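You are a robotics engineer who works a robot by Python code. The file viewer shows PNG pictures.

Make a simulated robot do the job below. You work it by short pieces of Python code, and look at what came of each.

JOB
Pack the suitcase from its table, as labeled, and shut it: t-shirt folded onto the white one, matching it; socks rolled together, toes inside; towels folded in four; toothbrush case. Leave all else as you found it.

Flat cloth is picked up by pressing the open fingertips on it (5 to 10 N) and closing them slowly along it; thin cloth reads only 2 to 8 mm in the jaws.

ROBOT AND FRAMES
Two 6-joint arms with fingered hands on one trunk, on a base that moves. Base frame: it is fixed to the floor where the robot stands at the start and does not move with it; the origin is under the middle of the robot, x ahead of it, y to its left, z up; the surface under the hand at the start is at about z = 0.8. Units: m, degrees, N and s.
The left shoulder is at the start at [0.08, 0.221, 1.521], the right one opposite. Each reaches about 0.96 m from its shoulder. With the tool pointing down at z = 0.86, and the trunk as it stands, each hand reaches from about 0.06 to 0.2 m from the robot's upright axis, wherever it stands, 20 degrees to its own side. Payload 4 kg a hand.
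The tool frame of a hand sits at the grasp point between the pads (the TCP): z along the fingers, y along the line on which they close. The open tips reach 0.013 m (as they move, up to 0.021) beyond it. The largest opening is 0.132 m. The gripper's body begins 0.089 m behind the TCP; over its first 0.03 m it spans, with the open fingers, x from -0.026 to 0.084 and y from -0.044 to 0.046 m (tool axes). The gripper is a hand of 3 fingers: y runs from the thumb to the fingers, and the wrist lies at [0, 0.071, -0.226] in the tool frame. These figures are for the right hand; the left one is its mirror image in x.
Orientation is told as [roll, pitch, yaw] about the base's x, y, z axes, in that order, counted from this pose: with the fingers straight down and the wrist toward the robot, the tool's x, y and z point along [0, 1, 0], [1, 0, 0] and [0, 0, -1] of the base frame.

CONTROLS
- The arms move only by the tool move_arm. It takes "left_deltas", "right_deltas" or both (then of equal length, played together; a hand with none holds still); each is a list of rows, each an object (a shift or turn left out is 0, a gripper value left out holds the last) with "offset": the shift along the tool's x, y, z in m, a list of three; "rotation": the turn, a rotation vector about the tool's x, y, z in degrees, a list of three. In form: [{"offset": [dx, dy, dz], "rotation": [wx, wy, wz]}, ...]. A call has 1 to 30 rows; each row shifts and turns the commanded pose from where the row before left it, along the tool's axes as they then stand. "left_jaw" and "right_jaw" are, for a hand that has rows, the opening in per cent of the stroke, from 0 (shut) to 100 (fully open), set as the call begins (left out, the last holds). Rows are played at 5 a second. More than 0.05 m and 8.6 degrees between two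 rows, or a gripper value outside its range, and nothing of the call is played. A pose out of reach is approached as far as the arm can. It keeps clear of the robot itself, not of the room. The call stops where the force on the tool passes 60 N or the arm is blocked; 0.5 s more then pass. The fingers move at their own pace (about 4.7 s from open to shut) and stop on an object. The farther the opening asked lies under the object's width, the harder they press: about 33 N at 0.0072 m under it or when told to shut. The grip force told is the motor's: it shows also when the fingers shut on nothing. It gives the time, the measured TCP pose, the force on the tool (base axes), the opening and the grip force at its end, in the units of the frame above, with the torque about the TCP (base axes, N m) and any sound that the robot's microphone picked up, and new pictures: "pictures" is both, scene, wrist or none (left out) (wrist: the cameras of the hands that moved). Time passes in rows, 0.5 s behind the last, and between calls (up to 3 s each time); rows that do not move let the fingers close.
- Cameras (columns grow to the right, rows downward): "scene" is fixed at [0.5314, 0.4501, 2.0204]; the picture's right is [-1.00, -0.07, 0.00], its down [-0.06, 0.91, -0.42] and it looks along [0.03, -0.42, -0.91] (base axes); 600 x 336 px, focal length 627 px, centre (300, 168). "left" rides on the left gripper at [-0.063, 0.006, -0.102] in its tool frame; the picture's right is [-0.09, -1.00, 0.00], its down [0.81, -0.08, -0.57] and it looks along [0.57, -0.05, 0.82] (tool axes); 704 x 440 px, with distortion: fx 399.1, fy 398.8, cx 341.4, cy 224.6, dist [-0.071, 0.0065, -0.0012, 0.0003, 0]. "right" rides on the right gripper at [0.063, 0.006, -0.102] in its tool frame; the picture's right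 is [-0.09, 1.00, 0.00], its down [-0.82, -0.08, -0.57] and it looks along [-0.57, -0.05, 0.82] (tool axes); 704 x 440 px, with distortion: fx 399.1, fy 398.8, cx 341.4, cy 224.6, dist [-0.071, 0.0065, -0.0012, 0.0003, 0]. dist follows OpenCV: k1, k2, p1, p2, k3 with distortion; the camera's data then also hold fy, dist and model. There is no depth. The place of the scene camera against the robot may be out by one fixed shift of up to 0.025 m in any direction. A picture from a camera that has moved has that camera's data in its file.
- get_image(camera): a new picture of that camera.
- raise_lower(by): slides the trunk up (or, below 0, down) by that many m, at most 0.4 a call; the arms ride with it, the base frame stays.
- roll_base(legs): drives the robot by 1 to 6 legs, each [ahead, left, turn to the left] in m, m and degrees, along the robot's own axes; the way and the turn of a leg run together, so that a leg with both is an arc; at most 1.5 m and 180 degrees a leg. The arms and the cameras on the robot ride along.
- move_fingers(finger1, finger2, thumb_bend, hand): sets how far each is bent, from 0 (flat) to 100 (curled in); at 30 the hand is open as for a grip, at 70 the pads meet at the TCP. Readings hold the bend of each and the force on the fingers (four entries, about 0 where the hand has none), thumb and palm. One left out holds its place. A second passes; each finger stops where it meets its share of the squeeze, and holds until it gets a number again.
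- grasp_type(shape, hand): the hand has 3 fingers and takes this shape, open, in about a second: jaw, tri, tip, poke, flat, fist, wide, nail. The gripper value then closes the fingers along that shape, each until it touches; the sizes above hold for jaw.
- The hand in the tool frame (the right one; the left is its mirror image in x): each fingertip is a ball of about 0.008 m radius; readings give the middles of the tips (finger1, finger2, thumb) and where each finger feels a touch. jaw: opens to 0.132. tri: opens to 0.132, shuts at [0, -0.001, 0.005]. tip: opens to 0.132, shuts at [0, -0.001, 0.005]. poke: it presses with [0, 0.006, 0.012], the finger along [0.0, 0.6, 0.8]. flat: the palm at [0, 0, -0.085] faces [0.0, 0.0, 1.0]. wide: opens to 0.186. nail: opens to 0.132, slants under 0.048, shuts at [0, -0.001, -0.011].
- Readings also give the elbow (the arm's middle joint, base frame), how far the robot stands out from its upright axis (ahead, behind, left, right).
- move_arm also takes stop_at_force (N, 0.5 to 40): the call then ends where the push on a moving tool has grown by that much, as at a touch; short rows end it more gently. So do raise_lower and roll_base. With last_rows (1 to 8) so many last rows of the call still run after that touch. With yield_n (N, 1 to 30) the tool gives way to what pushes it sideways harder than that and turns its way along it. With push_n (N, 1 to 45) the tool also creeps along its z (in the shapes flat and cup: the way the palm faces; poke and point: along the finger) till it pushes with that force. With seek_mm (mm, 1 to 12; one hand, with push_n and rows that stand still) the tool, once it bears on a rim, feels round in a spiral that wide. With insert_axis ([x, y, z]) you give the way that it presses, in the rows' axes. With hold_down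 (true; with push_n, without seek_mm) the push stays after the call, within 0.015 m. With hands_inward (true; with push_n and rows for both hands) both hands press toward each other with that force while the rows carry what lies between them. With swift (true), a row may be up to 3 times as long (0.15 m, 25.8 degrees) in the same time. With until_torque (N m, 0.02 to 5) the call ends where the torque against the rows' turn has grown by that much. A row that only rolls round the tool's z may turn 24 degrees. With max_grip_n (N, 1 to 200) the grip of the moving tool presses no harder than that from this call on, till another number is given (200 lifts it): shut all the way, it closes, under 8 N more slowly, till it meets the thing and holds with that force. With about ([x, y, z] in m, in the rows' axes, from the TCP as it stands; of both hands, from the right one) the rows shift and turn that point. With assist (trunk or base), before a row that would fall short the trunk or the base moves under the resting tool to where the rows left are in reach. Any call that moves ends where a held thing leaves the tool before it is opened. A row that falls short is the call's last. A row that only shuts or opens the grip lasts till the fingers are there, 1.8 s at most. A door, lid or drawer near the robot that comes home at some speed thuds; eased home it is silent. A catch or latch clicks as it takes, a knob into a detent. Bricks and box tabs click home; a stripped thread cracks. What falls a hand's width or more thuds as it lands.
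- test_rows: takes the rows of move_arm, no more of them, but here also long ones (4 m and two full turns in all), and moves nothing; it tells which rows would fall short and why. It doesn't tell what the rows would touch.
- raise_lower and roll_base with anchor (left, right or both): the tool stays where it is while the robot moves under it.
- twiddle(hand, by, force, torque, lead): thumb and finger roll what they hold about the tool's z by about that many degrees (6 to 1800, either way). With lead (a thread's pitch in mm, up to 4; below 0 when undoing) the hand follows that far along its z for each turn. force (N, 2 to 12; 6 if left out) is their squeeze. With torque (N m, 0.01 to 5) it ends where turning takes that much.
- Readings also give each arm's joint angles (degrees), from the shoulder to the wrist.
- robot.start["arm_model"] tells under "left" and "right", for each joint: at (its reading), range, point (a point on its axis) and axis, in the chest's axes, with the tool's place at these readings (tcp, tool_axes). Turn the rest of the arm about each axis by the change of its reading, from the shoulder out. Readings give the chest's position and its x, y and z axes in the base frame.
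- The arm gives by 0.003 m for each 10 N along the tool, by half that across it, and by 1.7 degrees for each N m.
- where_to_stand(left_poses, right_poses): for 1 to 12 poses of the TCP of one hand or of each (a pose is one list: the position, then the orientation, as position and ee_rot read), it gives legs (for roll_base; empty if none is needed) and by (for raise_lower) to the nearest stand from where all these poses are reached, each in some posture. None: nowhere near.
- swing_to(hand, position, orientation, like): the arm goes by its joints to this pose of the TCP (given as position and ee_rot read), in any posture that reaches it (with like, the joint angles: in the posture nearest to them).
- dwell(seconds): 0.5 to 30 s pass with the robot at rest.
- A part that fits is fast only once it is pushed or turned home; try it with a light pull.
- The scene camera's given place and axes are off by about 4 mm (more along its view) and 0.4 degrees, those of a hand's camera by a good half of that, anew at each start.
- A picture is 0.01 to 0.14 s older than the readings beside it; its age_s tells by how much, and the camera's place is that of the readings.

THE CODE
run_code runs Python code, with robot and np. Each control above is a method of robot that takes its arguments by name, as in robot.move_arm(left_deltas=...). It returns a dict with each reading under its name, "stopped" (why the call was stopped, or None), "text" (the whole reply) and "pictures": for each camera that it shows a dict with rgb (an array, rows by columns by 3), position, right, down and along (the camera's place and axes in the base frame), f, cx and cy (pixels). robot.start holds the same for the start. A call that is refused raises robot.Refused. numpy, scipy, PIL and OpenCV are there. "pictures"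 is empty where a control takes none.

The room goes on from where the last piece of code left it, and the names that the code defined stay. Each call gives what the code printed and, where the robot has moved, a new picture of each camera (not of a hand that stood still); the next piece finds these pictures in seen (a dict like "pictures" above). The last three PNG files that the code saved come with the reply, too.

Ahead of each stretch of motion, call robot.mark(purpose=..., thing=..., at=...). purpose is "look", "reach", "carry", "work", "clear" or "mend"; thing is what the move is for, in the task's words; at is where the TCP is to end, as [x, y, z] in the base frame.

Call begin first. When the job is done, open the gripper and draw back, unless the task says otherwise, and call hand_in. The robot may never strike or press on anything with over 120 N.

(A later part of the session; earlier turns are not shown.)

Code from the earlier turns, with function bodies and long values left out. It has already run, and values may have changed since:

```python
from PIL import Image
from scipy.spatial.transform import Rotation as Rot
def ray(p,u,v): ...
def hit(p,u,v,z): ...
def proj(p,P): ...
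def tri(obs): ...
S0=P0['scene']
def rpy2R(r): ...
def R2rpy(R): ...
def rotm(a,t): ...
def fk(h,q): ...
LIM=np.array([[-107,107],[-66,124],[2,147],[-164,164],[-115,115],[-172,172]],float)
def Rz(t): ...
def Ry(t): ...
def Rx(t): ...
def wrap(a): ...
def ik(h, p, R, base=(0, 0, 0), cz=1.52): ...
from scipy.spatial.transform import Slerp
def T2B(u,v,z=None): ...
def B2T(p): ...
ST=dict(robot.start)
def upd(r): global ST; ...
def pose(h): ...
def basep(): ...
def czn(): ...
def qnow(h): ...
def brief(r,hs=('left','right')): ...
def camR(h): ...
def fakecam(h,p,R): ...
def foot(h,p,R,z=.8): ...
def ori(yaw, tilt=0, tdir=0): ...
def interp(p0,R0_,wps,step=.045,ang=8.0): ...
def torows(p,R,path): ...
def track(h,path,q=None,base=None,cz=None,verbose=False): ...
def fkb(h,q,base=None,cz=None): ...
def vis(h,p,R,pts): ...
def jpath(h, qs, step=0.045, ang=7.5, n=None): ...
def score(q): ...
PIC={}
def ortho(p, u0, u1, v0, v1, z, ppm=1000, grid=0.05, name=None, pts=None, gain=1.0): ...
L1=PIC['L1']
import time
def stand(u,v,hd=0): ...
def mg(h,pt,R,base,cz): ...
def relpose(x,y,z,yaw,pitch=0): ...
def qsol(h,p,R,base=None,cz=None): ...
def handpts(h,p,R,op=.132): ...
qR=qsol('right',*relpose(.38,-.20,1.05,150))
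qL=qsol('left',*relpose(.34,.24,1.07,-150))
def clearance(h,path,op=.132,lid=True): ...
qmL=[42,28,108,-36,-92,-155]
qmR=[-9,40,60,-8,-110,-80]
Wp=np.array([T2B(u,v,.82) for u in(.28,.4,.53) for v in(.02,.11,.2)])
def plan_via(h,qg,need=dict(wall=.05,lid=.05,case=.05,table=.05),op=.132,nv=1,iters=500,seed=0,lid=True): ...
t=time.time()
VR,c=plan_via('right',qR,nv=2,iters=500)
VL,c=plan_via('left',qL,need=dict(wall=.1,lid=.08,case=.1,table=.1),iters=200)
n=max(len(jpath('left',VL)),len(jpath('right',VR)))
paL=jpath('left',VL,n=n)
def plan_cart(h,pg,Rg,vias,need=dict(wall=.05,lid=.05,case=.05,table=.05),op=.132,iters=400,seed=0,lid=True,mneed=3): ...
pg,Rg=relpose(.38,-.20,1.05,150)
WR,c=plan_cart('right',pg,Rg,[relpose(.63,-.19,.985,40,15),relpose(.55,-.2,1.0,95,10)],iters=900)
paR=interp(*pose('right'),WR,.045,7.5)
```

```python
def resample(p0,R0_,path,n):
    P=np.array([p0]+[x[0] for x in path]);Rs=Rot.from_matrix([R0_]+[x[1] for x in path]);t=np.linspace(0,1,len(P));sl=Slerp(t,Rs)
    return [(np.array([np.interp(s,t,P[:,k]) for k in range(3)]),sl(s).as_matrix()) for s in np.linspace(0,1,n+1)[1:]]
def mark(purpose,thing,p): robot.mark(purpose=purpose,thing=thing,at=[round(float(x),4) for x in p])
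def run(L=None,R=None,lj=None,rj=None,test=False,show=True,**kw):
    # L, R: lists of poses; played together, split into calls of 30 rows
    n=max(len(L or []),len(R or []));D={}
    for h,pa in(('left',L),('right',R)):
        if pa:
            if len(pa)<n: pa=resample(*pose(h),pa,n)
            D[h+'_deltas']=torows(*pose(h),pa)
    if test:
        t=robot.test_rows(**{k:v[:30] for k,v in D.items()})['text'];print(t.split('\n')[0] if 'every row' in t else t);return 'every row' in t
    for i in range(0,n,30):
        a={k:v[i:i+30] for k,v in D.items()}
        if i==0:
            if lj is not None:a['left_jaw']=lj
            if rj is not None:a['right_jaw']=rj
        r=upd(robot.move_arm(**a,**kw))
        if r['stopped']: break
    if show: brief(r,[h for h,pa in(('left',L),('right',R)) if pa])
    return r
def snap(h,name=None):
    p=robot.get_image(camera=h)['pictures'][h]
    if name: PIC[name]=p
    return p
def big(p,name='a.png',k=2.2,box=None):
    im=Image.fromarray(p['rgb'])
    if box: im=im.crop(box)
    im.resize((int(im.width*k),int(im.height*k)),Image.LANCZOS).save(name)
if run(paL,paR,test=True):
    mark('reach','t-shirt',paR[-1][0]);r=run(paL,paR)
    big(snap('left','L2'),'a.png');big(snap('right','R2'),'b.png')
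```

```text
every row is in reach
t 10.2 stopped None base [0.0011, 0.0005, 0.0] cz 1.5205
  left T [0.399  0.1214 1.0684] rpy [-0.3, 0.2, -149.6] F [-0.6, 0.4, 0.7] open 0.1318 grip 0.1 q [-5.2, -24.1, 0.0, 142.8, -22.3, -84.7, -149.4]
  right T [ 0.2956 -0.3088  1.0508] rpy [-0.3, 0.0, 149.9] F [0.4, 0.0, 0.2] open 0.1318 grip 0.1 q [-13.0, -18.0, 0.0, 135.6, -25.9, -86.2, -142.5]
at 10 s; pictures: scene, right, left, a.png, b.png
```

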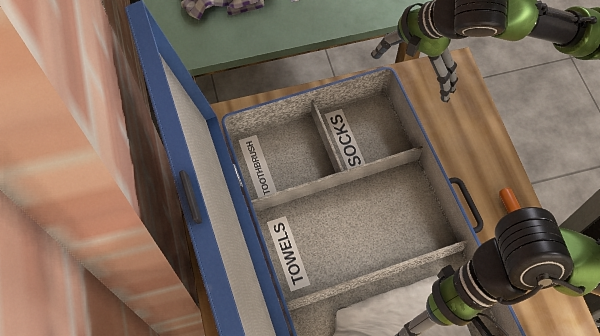

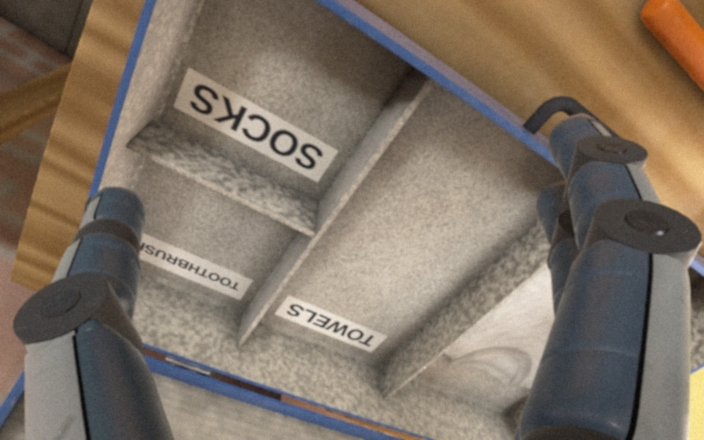

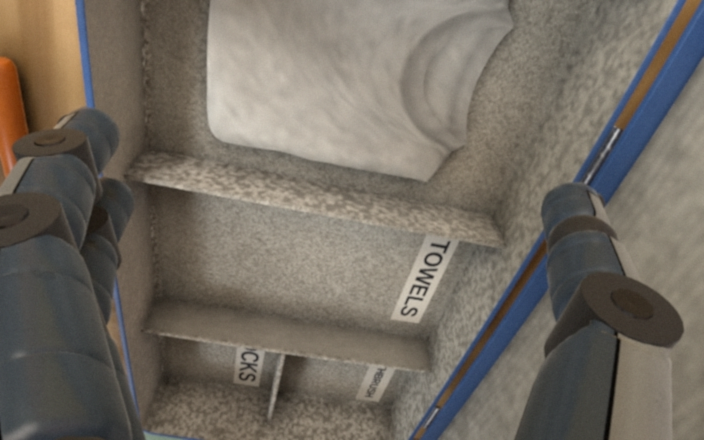

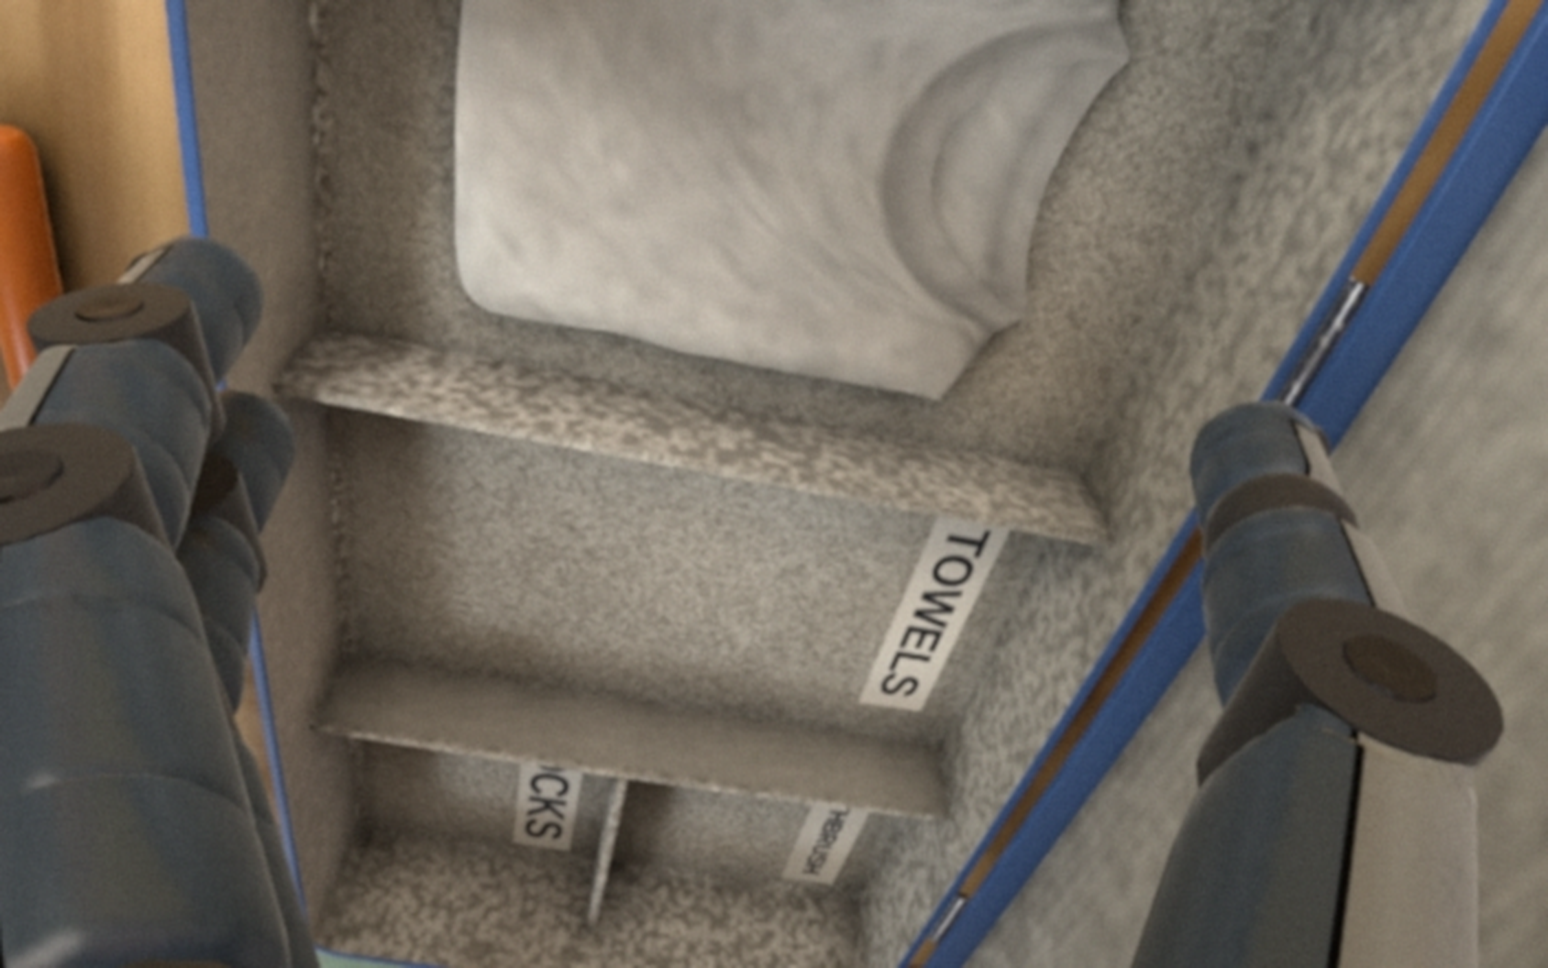

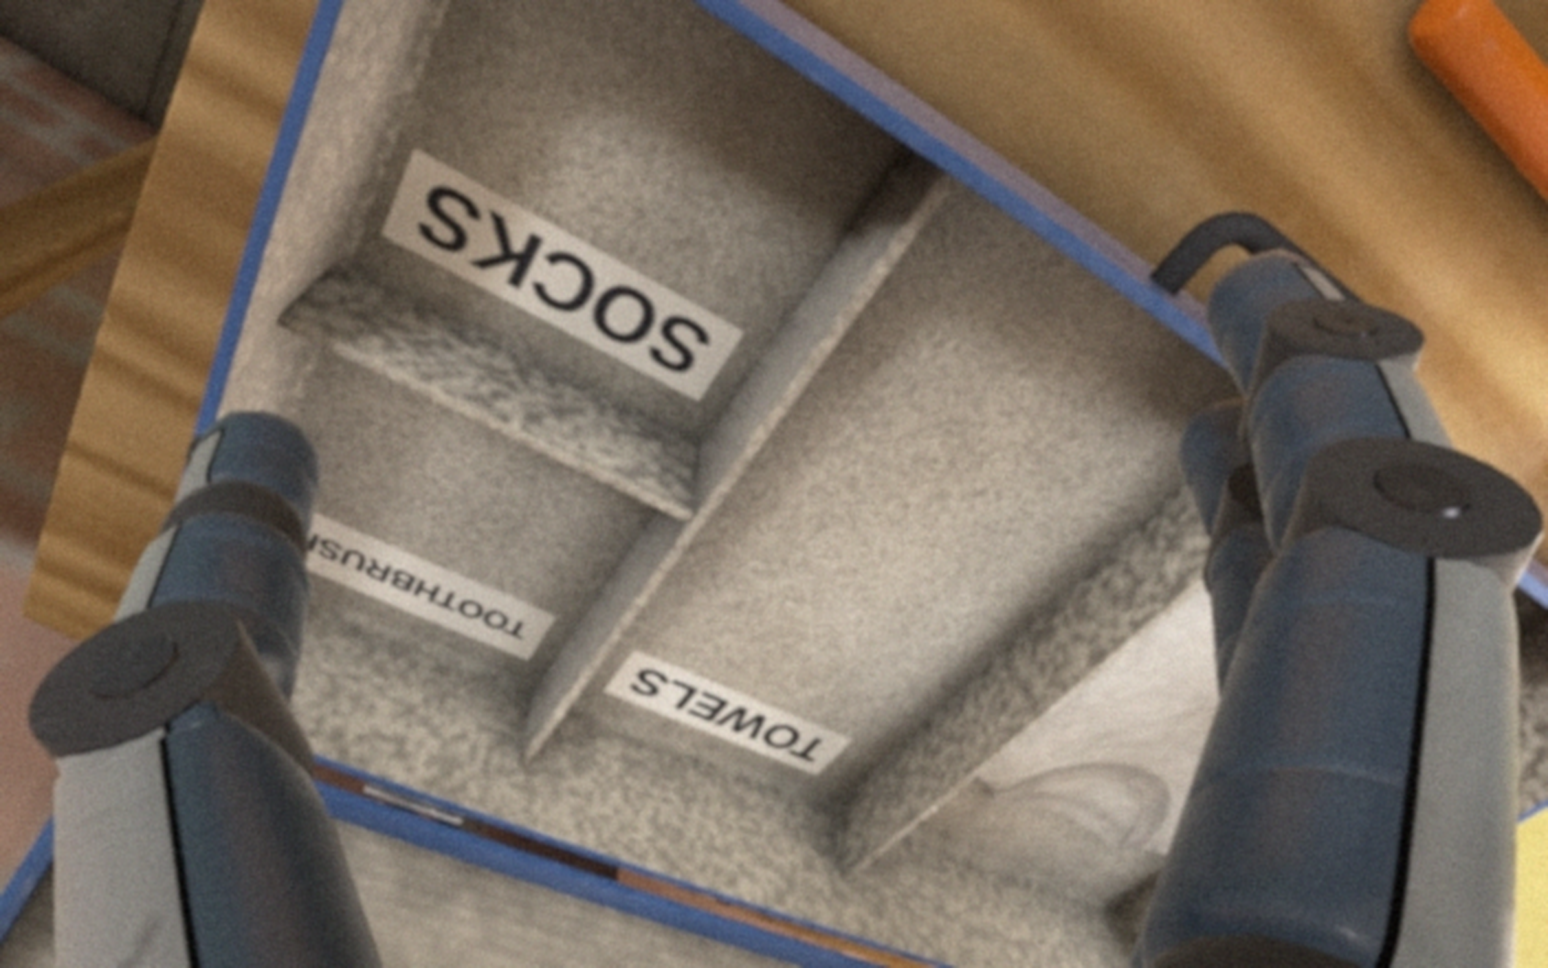

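```python
L2=PIC['L2'];R2=PIC['R2'];k=2.2
def triT(obs):
    X,e=tri(obs);return B2T(X).round(4),np.round(e,4).tolist()
print('towel label corners',triT([(L2,860/k,703/k),(R2,604/k,692/k)]),triT([(L2,860/k,703/k),(R2,634/k,650/k)]),triT([(L2,922/k,711/k),(R2,604/k,692/k)]))
print('div1 back top',triT([(L2,1105/k,542/k),(R2,848/k,873/k)]))
print('div2 back top',triT([(L2,945/k,816/k),(R2,527/k,762/k)]))
print('div2 front top',triT([(L2,312/k,727/k),(R2,950/k,180/k)]))
print('div3 right top',triT([(L2,592/k,925/k),(R2,280/k,322/k)]))
print('white shoulder corner',triT([(L2,938/k,399/k),(S0,1008/3,932/3)]))
print('white fold corner',triT([(L2,480/k,306/k),(S0,1322/3,832/3)]))
print('white collar L',triT([(L2,1130/k,55/k),(L1,105/2.5,300/2.5)]))
print('white neck bottom',triT([(L2,880/k,190/k),(R2,1165/k,790/k)]))
ortho(L2,.15,.7,-.25,.3,.825,1800,name='a.png')
ortho(L1,.15,.7,-.25,.3,.825,1800,name='b.png')
```

```text
towel label corners (array([ 0.576 , -0.1914,  0.8174]), [0.0136, 0.0136]) (array([ 0.567 , -0.1899,  0.8064]), [0.0003, 0.0003]) (array([ 0.6066, -0.1858,  0.8065]), [0.0002, 0.0002])
div1 back top (array([ 0.6089, -0.0049,  0.8565]), [0.001, 0.001])
div2 back top (array([ 0.6253, -0.2148,  0.8586]), [0.0005, 0.0005])
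div2 front top (array([ 0.267 , -0.2449,  0.86  ]), [0.0034, 0.0034])
div3 right top (array([ 0.4521, -0.4084,  0.8555]), [0.002, 0.002])
white shoulder corner (array([0.5158, 0.0306, 0.8314]), [0.0021, 0.0021])
white fold corner (array([0.3196, 0.0306, 0.8721]), [0.0047, 0.0047])
white collar L (array([0.5268, 0.1798, 0.8145]), [0.0044, 0.0044])
white neck bottom (array([0.4519, 0.1085, 0.8424]), [0.0021, 0.0021])
at 10 s; pictures: a.png, b.png
```

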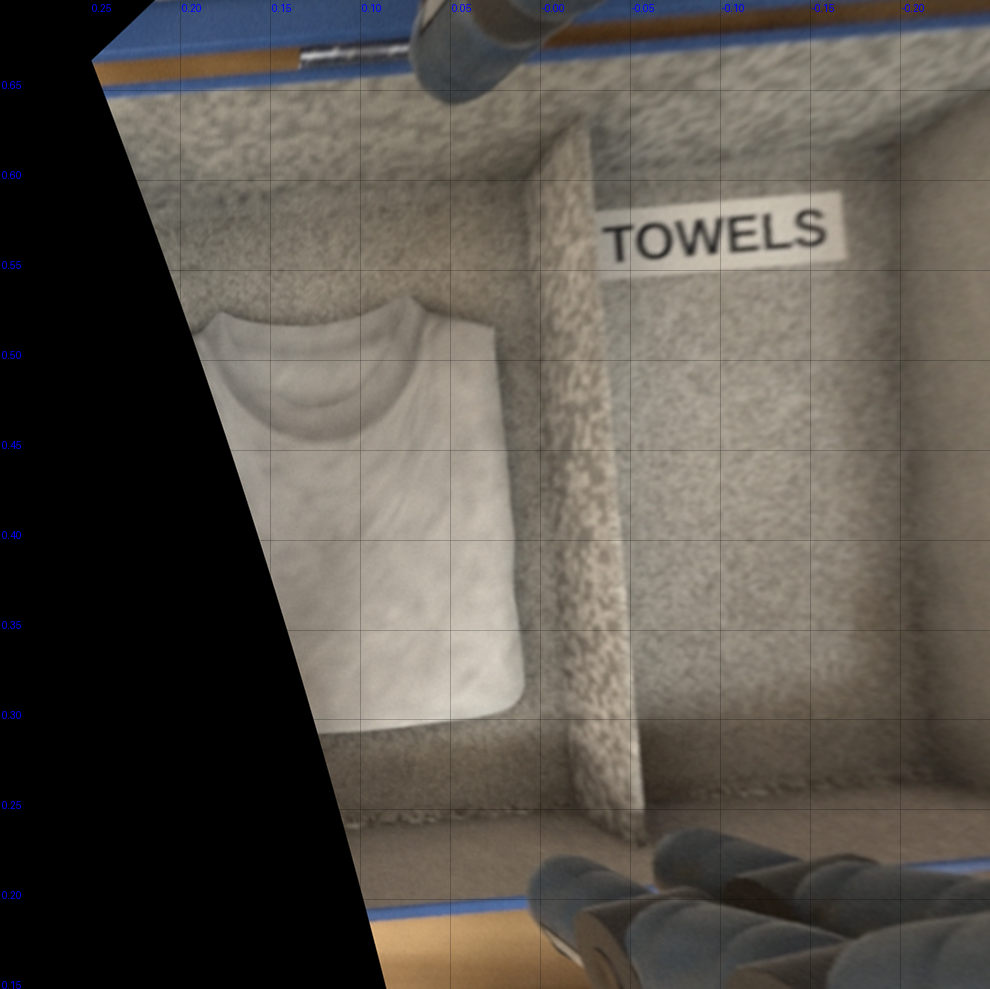

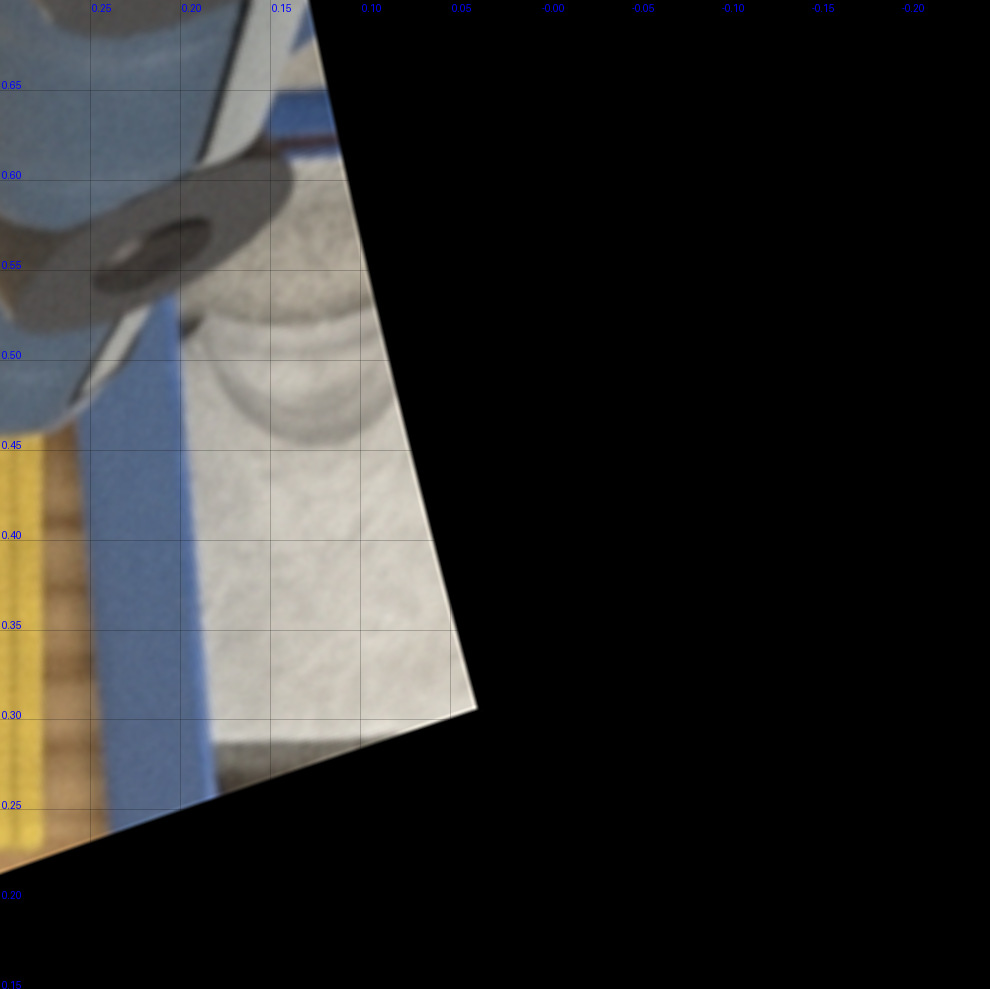

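```python
mark('reach','t-shirt',T2B(.36,-.1,1.05))
r=upd(robot.roll_base(legs=[[-.035,.095,18.2]]));brief(r);print(r['text'])
print(B2T([*basep()[:2],0]))
big(snap('left','L3'),'a.png');big(snap('right','R3'),'b.png')
```

```text
t 12.2 stopped None base [-0.0485, 0.0844, 18.0] cz 1.5205
  left T [0.3211 0.3378 1.0683] rpy [-0.2, 0.2, -131.5] F [-0.4, 1.1, -0.1] open 0.1318 grip 0.0 q [-5.2, -24.1, 0.0, 142.9, -22.3, -84.8, -149.4]
  right T [ 0.3564 -0.1034  1.0513] rpy [-0.2, 0.1, 168.1] F [0.1, -0.1, 0.4] open 0.1318 grip 0.0 q [-13.0, -18.1, 0.0, 135.6, -25.9, -86.2, -142.5]
time_s: 12.2
left_position: [0.1995, 0.4212, 1.0683]
left_ee_rot: [-0.2, 0.2, -131.5]
left_force: [-0.4, 1.1, -0.1]
left_wrist_torque: [-0.16, -0.06, -0.02]
left_opening: 0.1318
left_grip_force: 0.0
left_shape: jaw
left_bend: [30.0, 30.0, 30.0]
left_finger forces: [0.1, 0.0, 0.0, 0.0, 0.0, 0.0]
left_fingertips: [[-0.012, 0.074, 0.0046], [0.0124, 0.0737, 0.005], [-0.0004, -0.0748, 0.0039]]
left_joint angles: [-5.2, -24.1, 0.0, 142.9, -22.3, -84.8, -149.4]
left_elbow: [-0.157, 0.294, 1.163]
right_position: [0.3709, 0.0131, 1.0513]
right_ee_rot: [-0.2, 0.1, 168.1]
right_force: [0.1, -0.1, 0.4]
right_wrist_torque: [0.03, 0.02, 0.0]
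right_opening: 0.1318
right_grip_force: 0.0
right_shape: jaw
right_bend: [30.0, 30.0, 30.0]
right_finger forces: [0.1, 0.1, 0.0, 0.0, 0.1, 0.1]
right_fingertips: [[0.012, 0.0746, 0.0054], [-0.0127, 0.0741, 0.0045], [0.0, -0.0746, 0.0034]]
right_joint angles: [-13.0, -18.1, 0.0, 135.6, -25.9, -86.2, -142.5]
right_elbow: [0.027, -0.141, 1.152]
trunk travel left (down, up): [-0.773, 0.067]
robot x, y, heading: [-0.0485, 0.0844, 18.0]
stands out: [0.46, 0.29, 0.32, 0.3]
chest position: [-0.0492, 0.0879, 1.5205]
chest axes: [[0.9503, 0.3113, -0.0001], [-0.3113, 0.9503, -0.0014], [-0.0003, 0.0014, 1.0]]
[-0.0197  0.0953  0.    ]
at 12 s; pictures: scene, right, left, a.png, b.png
```

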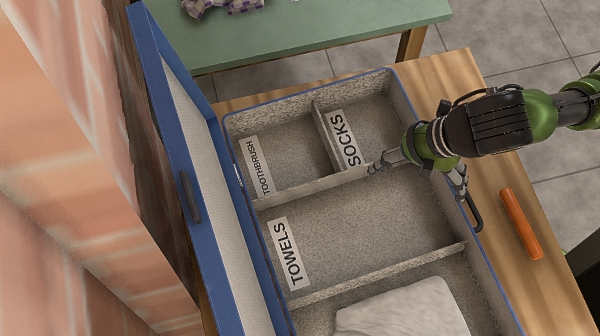

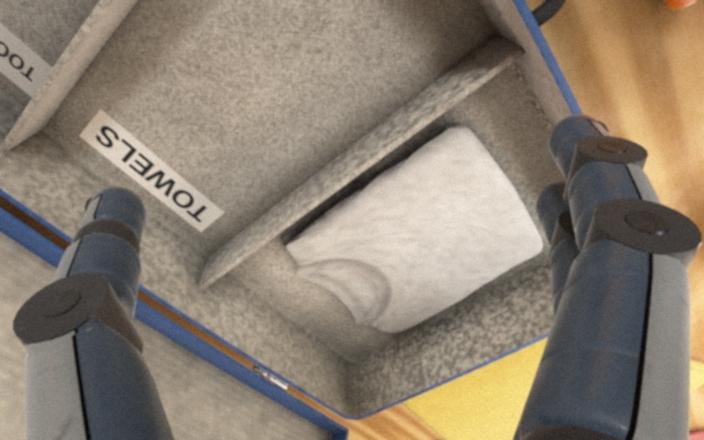

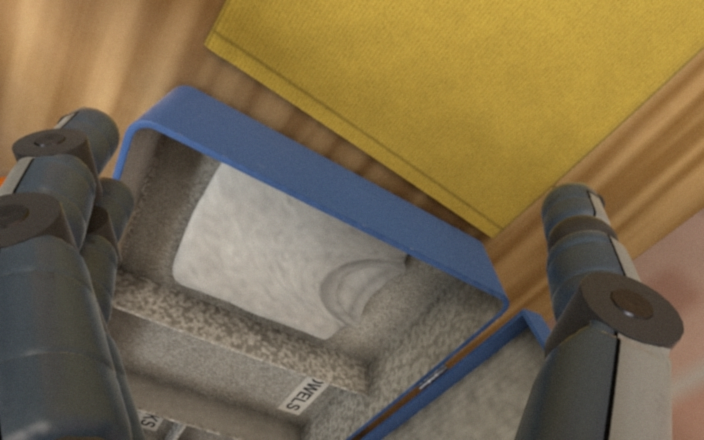

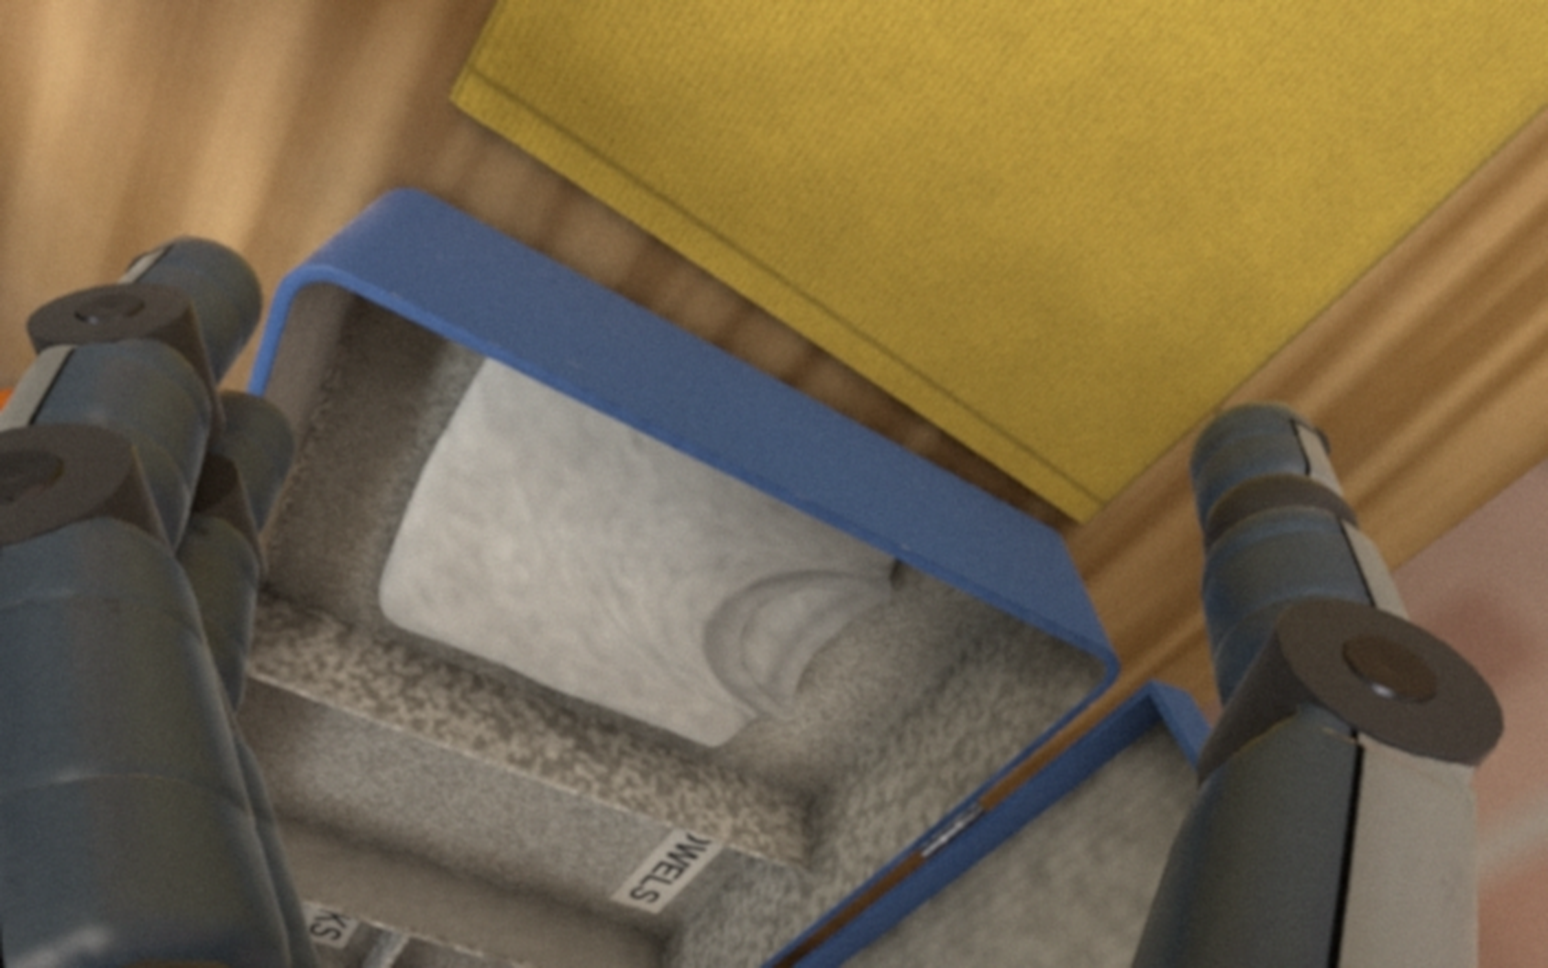

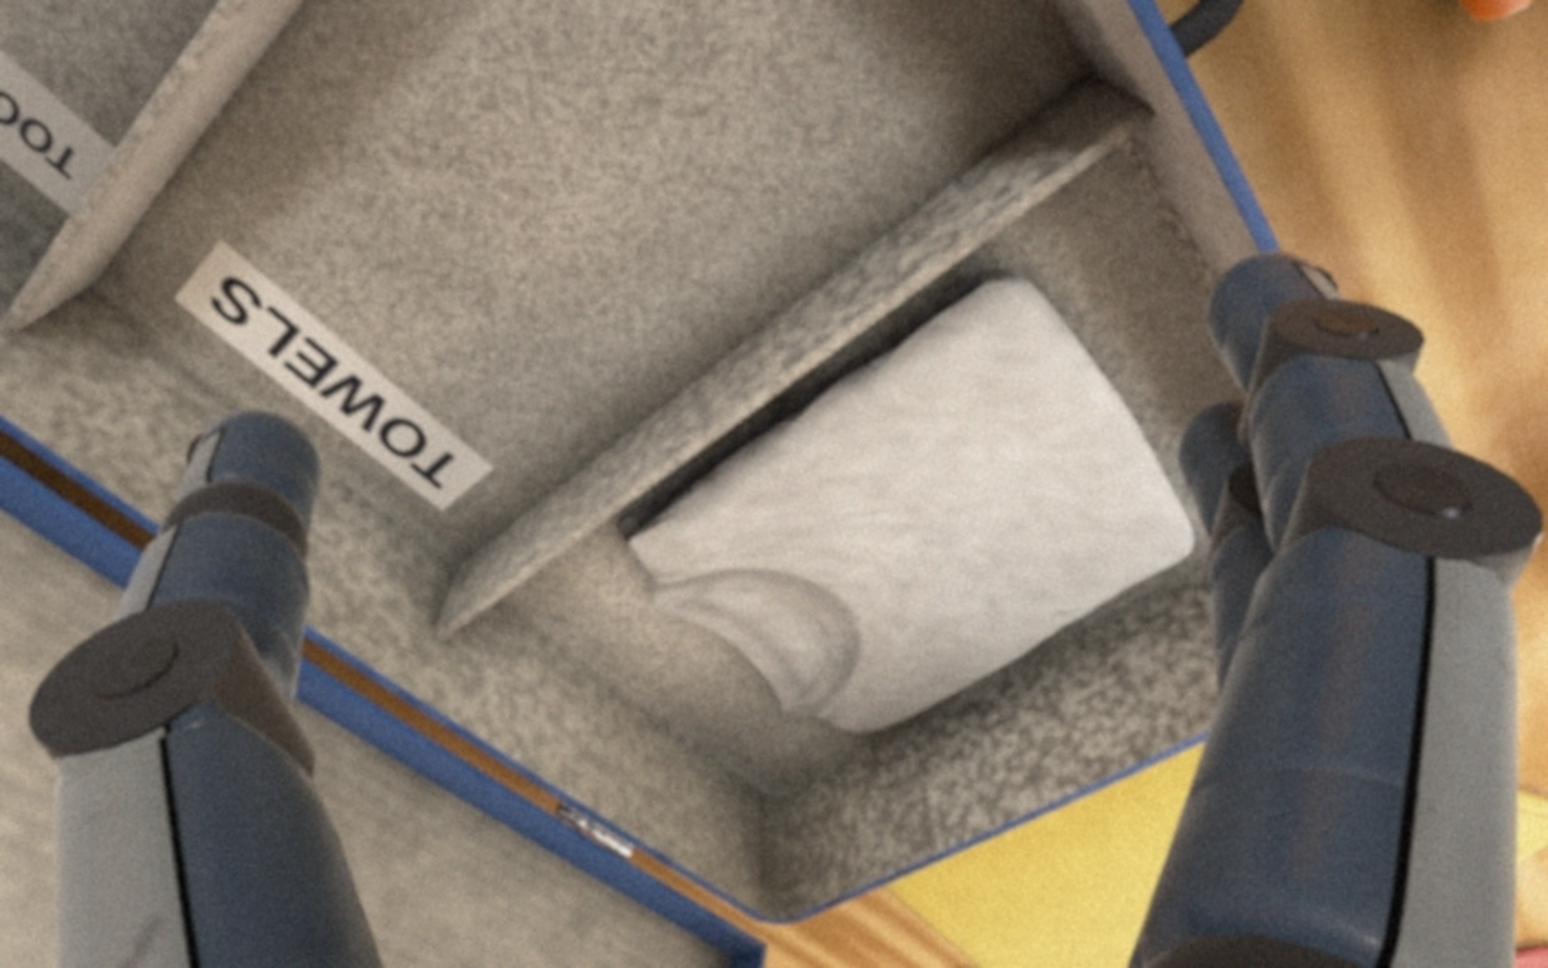

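```python
L3=PIC['L3'];R3=PIC['R3']
print('towel label',triT([(R3,175/k,297/k),(L3,612/k,895/k)]),triT([(R3,220/k,242/k),(L3,612/k,895/k)]),triT([(R3,175/k,297/k),(L3,655/k,914/k)]))
print('white shoulder',triT([(R3,630/k,543/k),(L3,716/k,746/k),(L2,938/k,399/k)]))
print('white neck',triT([(R3,858/k,640/k),(L3,705/k,640/k)]))
print('div1 back top',triT([(R3,440/k,638/k),(L3,803/k,868/k)]))
print('rim corner BL',triT([(R3,778/k,918/k),(L3,1116/k,668/k)]))
print('lid corner',triT([(R3,765/k,945/k),(L3,1153/k,683/k)]))
print('hem corners',B2T(hit(L3,450/k,98/k,.803)),B2T(hit(L3,1080/k,524/k,.803)))
ortho(R3,.15,.7,-.1,.35,.835,1800,name='a.png')
mark('reach','t-shirt',T2B(.36,.26,1.05))
r=upd(robot.roll_base(legs=[[0,.365,0.2]]));brief(r);print(B2T([*basep()[:2],0]))
snap('left','L4');snap('right','R4')
ortho(PIC['L4'],.05,.8,.15,.9,.803,1400,name='b.png');ortho(PIC['R4'],.05,.8,.15,.9,.803,1400,name='c.png')
```

```text
towel label (array([ 0.5748, -0.182 ,  0.8176]), [0.0156, 0.0156]) (array([ 0.5665, -0.187 ,  0.8049]), [0.0013, 0.0013]) (array([ 0.6026, -0.184 ,  0.8087]), [0.0003, 0.0003])
white shoulder (array([0.519 , 0.0249, 0.8222]), [0.0009, 0.0008, 0.0006])
white neck (array([0.4505, 0.1192, 0.8497]), [0.0017, 0.0017])
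div1 back top (array([ 0.6064, -0.0036,  0.8595]), [0.0011, 0.0011])
rim corner BL (array([0.5894, 0.2485, 0.8916]), [0.0014, 0.0014])
lid corner (array([0.6032, 0.2557, 0.9   ]), [0.0007, 0.0007])
hem corners [0.2266 0.2665 0.803 ] [0.5877 0.2653 0.803 ]
t 14.8 stopped None base [-0.1649, 0.4371, 18.0] cz 1.5205
  left T [0.3222 0.7055 1.0691] rpy [-0.4, 0.3, -131.5] F [0.0, 0.7, 0.2] open 0.1318 grip 0.0 q [-5.1, -24.1, 0.0, 142.9, -22.3, -84.8, -149.4]
  right T [0.3571 0.2644 1.0503] rpy [-0.4, -0.1, 168.1] F [0.1, 0.0, 0.2] open 0.1318 grip 0.0 q [-13.0, -18.1, 0.0, 135.6, -25.9, -86.2, -142.4]
[-0.0201  0.4667  0.    ]
at 15 s; pictures: scene, right, left, a.png, b.png, c.png
```

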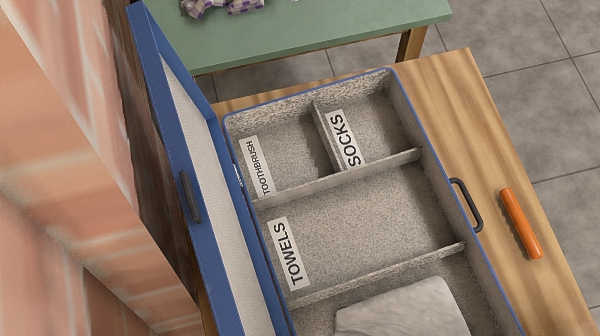

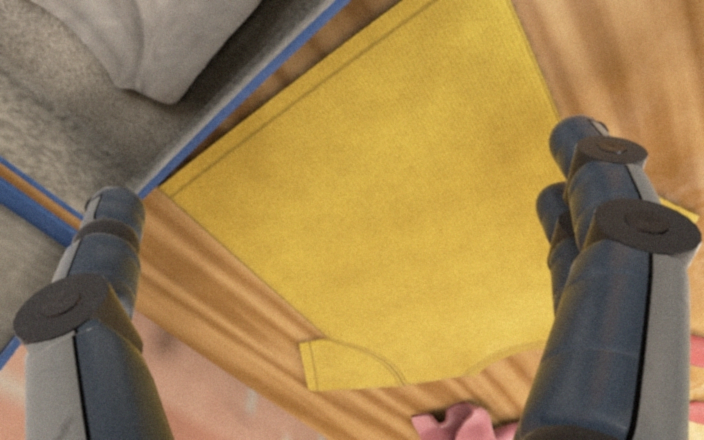

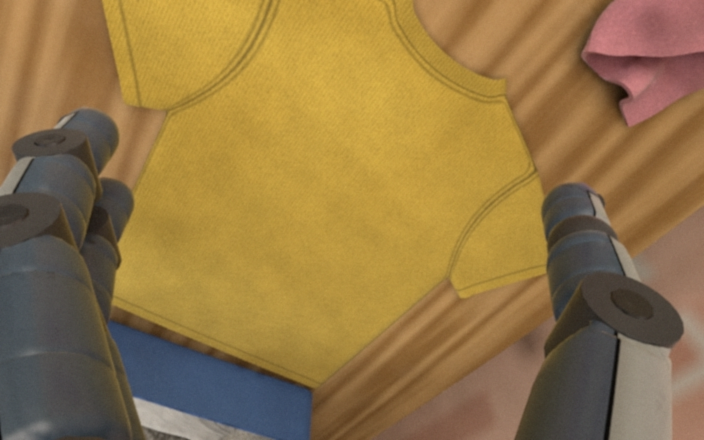

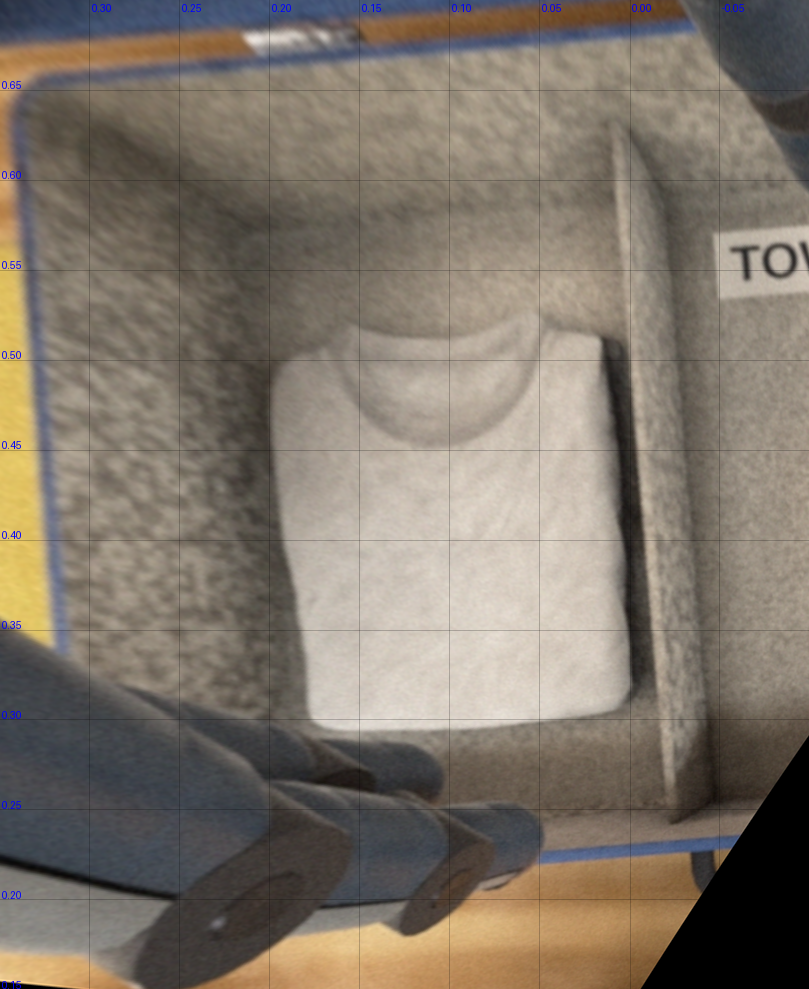

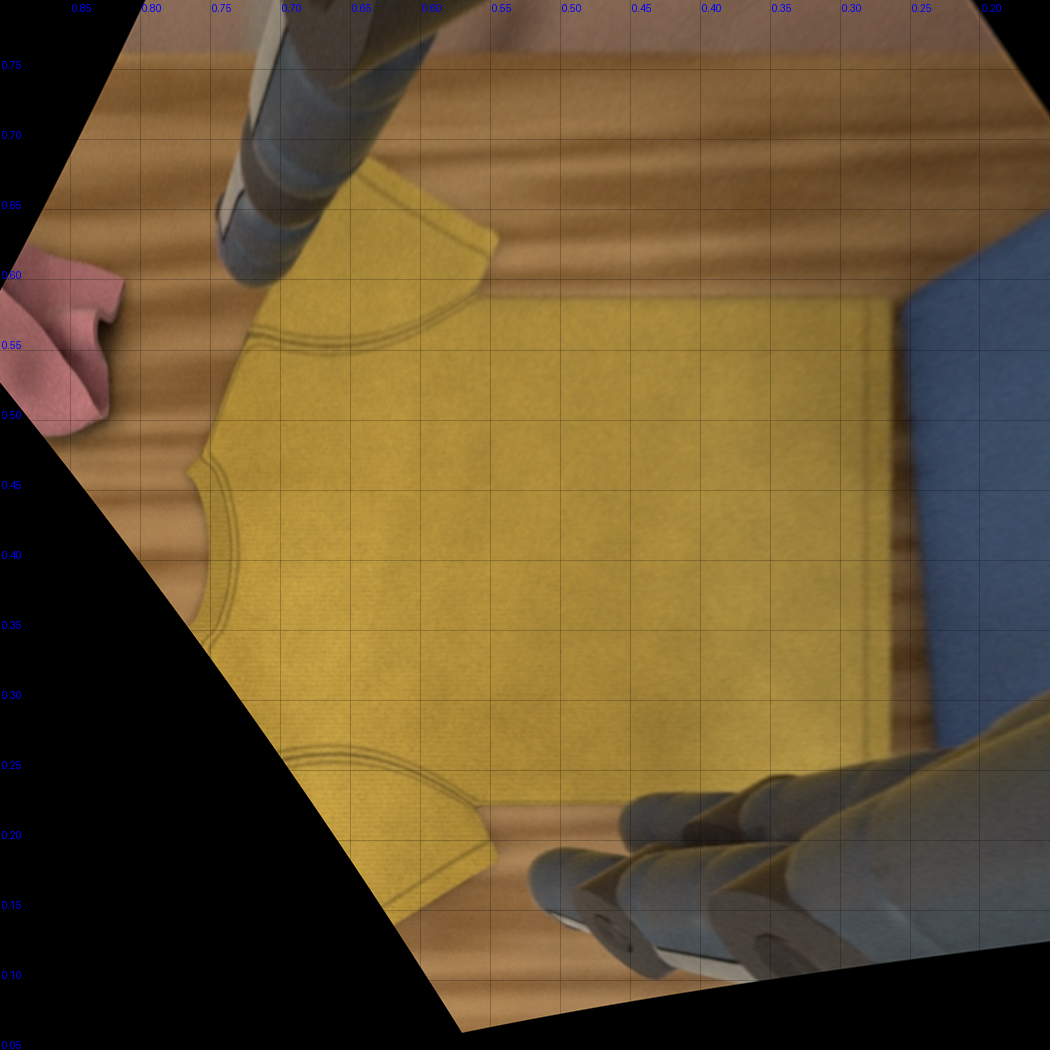

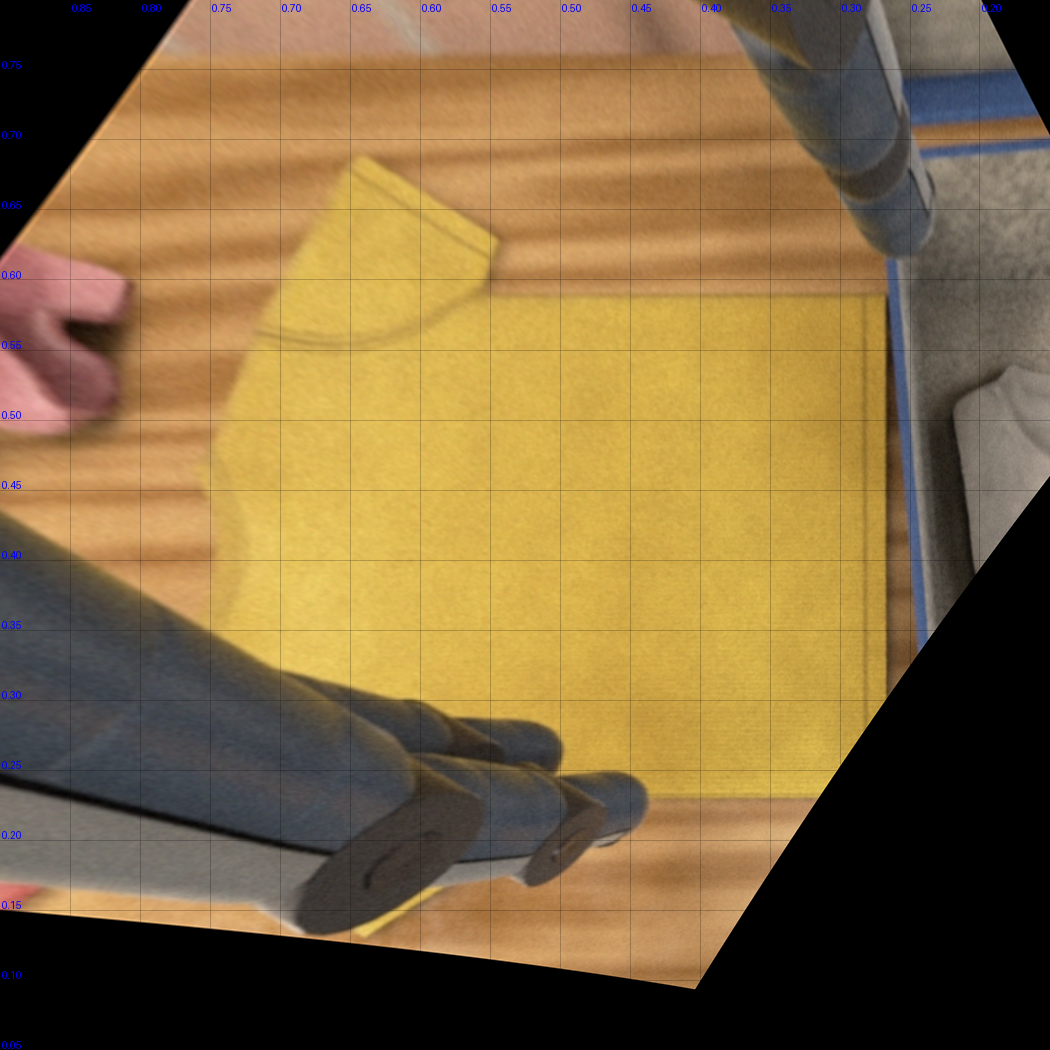

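```python
def P(u,v,z): return T2B(u,v,z)
def to(h,*wps,step=.045,ang=8): return interp(*pose(h),list(wps),step,ang)
def ease(p0,R0_,p1,R1,n):
    rv=Rot.from_matrix(R0_.T@R1).as_rotvec();s=[(1-np.cos(np.pi*i/n))/2 for i in range(1,n+1)]
    return [(p0+(p1-p0)*t,R0_@Rot.from_rotvec(rv*t).as_matrix()) for t in s]
gR=(.252,.296);gL=(.156,.632)
paR=ease(*pose('right'),P(*gR,.835),ori(150),14);paL=ease(*pose('left'),P(*gL,.835),ori(-150),14)
print(track('right',paR),clearance('right',paR,.06),track('left',paL))
if run(paL,paR,test=True):
    mark('reach','t-shirt',paR[-1][0]);r=run(paL,paR,lj=27,rj=27);print(r['left_fingertips'],r['right_fingertips'],r['left_bend'])
```

```text
{'margin': np.float64(12.0), 'jump': np.float64(4.7), 'umax': np.float64(0.436), 'q': array([ -33.,  -32.,  107.,  -40.,  -62., -102.])} {'wall': 0.36, 'lid': 0.229, 'case': 0.024, 'table': 0.021} {'margin': np.float64(4.6), 'jump': np.float64(9.9), 'umax': np.float64(0.4), 'q': array([-68., -40., 111., -40., -81., -71.])}
every row is in reach
t 19.0 stopped None base [-0.165, 0.4376, 18.0] cz 1.5205
  left T [0.1563 0.6335 0.8346] rpy [0.1, 0.0, -132.0] F [0.1, 0.1, 0.3] open 0.035 grip 0.0 q [-69.7, -40.2, 0.0, 110.8, -39.9, -81.2, -70.2]
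  right T [0.2531 0.2978 0.8354] rpy [-0.1, 0.0, 168.0] F [0.2, 0.4, 0.5] open 0.035 grip 0.1 q [-33.1, -31.9, 0.0, 107.6, -40.6, -61.9, -101.4]
[[-0.0124, 0.0258, 0.0045], [0.0118, 0.0261, 0.0055], [0.0005, -0.0276, 0.0043]] [[0.0121, 0.0248, 0.0048], [-0.0112, 0.0248, 0.0058], [0.0003, -0.0265, 0.0041]] [59.0, 59.0, 59.0]
at 19 s; pictures: scene, right, left
```

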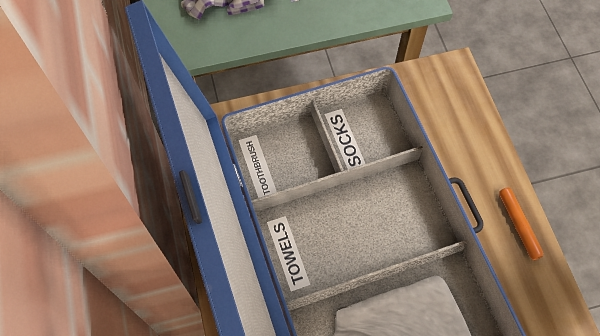

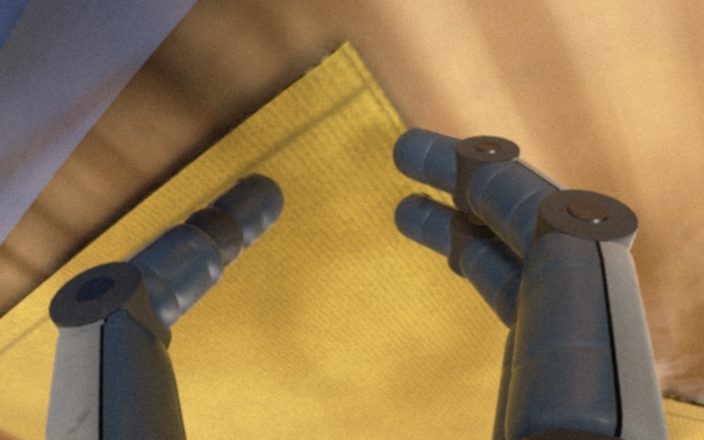

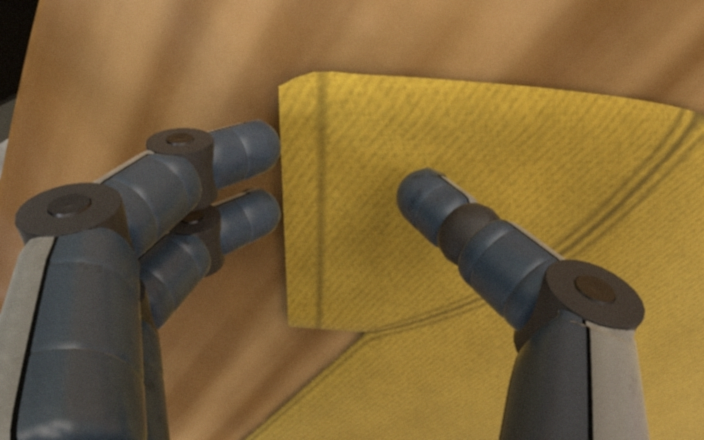

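```python
def tips(h,p=None,R=None):
    if p is None: p,R=pose(h)
    return np.array([B2T(p+R@np.array(t)) for t in ST[h+'_fingertips']])
print(tips('left'),tips('right'))
a=ortho(seen['left'],.08,.28,.53,.73,.803,3500,grid=.02,pts=tips('left'));b=ortho(seen['right'],.17,.37,.2,.4,.803,3500,grid=.02,pts=tips('right'))
def side(*ims,name='a.png'):
    W=sum(i.width for i in ims);H=max(i.height for i in ims);I=Image.new('RGB',(W,H));x=0
    for i in ims:I.paste(i,(x,0));x+=i.width
    I.save(name)
side(a,b)
```

```text
[[0.1277 0.6314 0.8301]
 [0.1395 0.6103 0.8291]
 [0.1805 0.6468 0.8303]] [[0.2255 0.2998 0.8306]
 [0.2373 0.3199 0.8296]
 [0.2758 0.2842 0.8313]]
at 19 s; pictures: a.png
```

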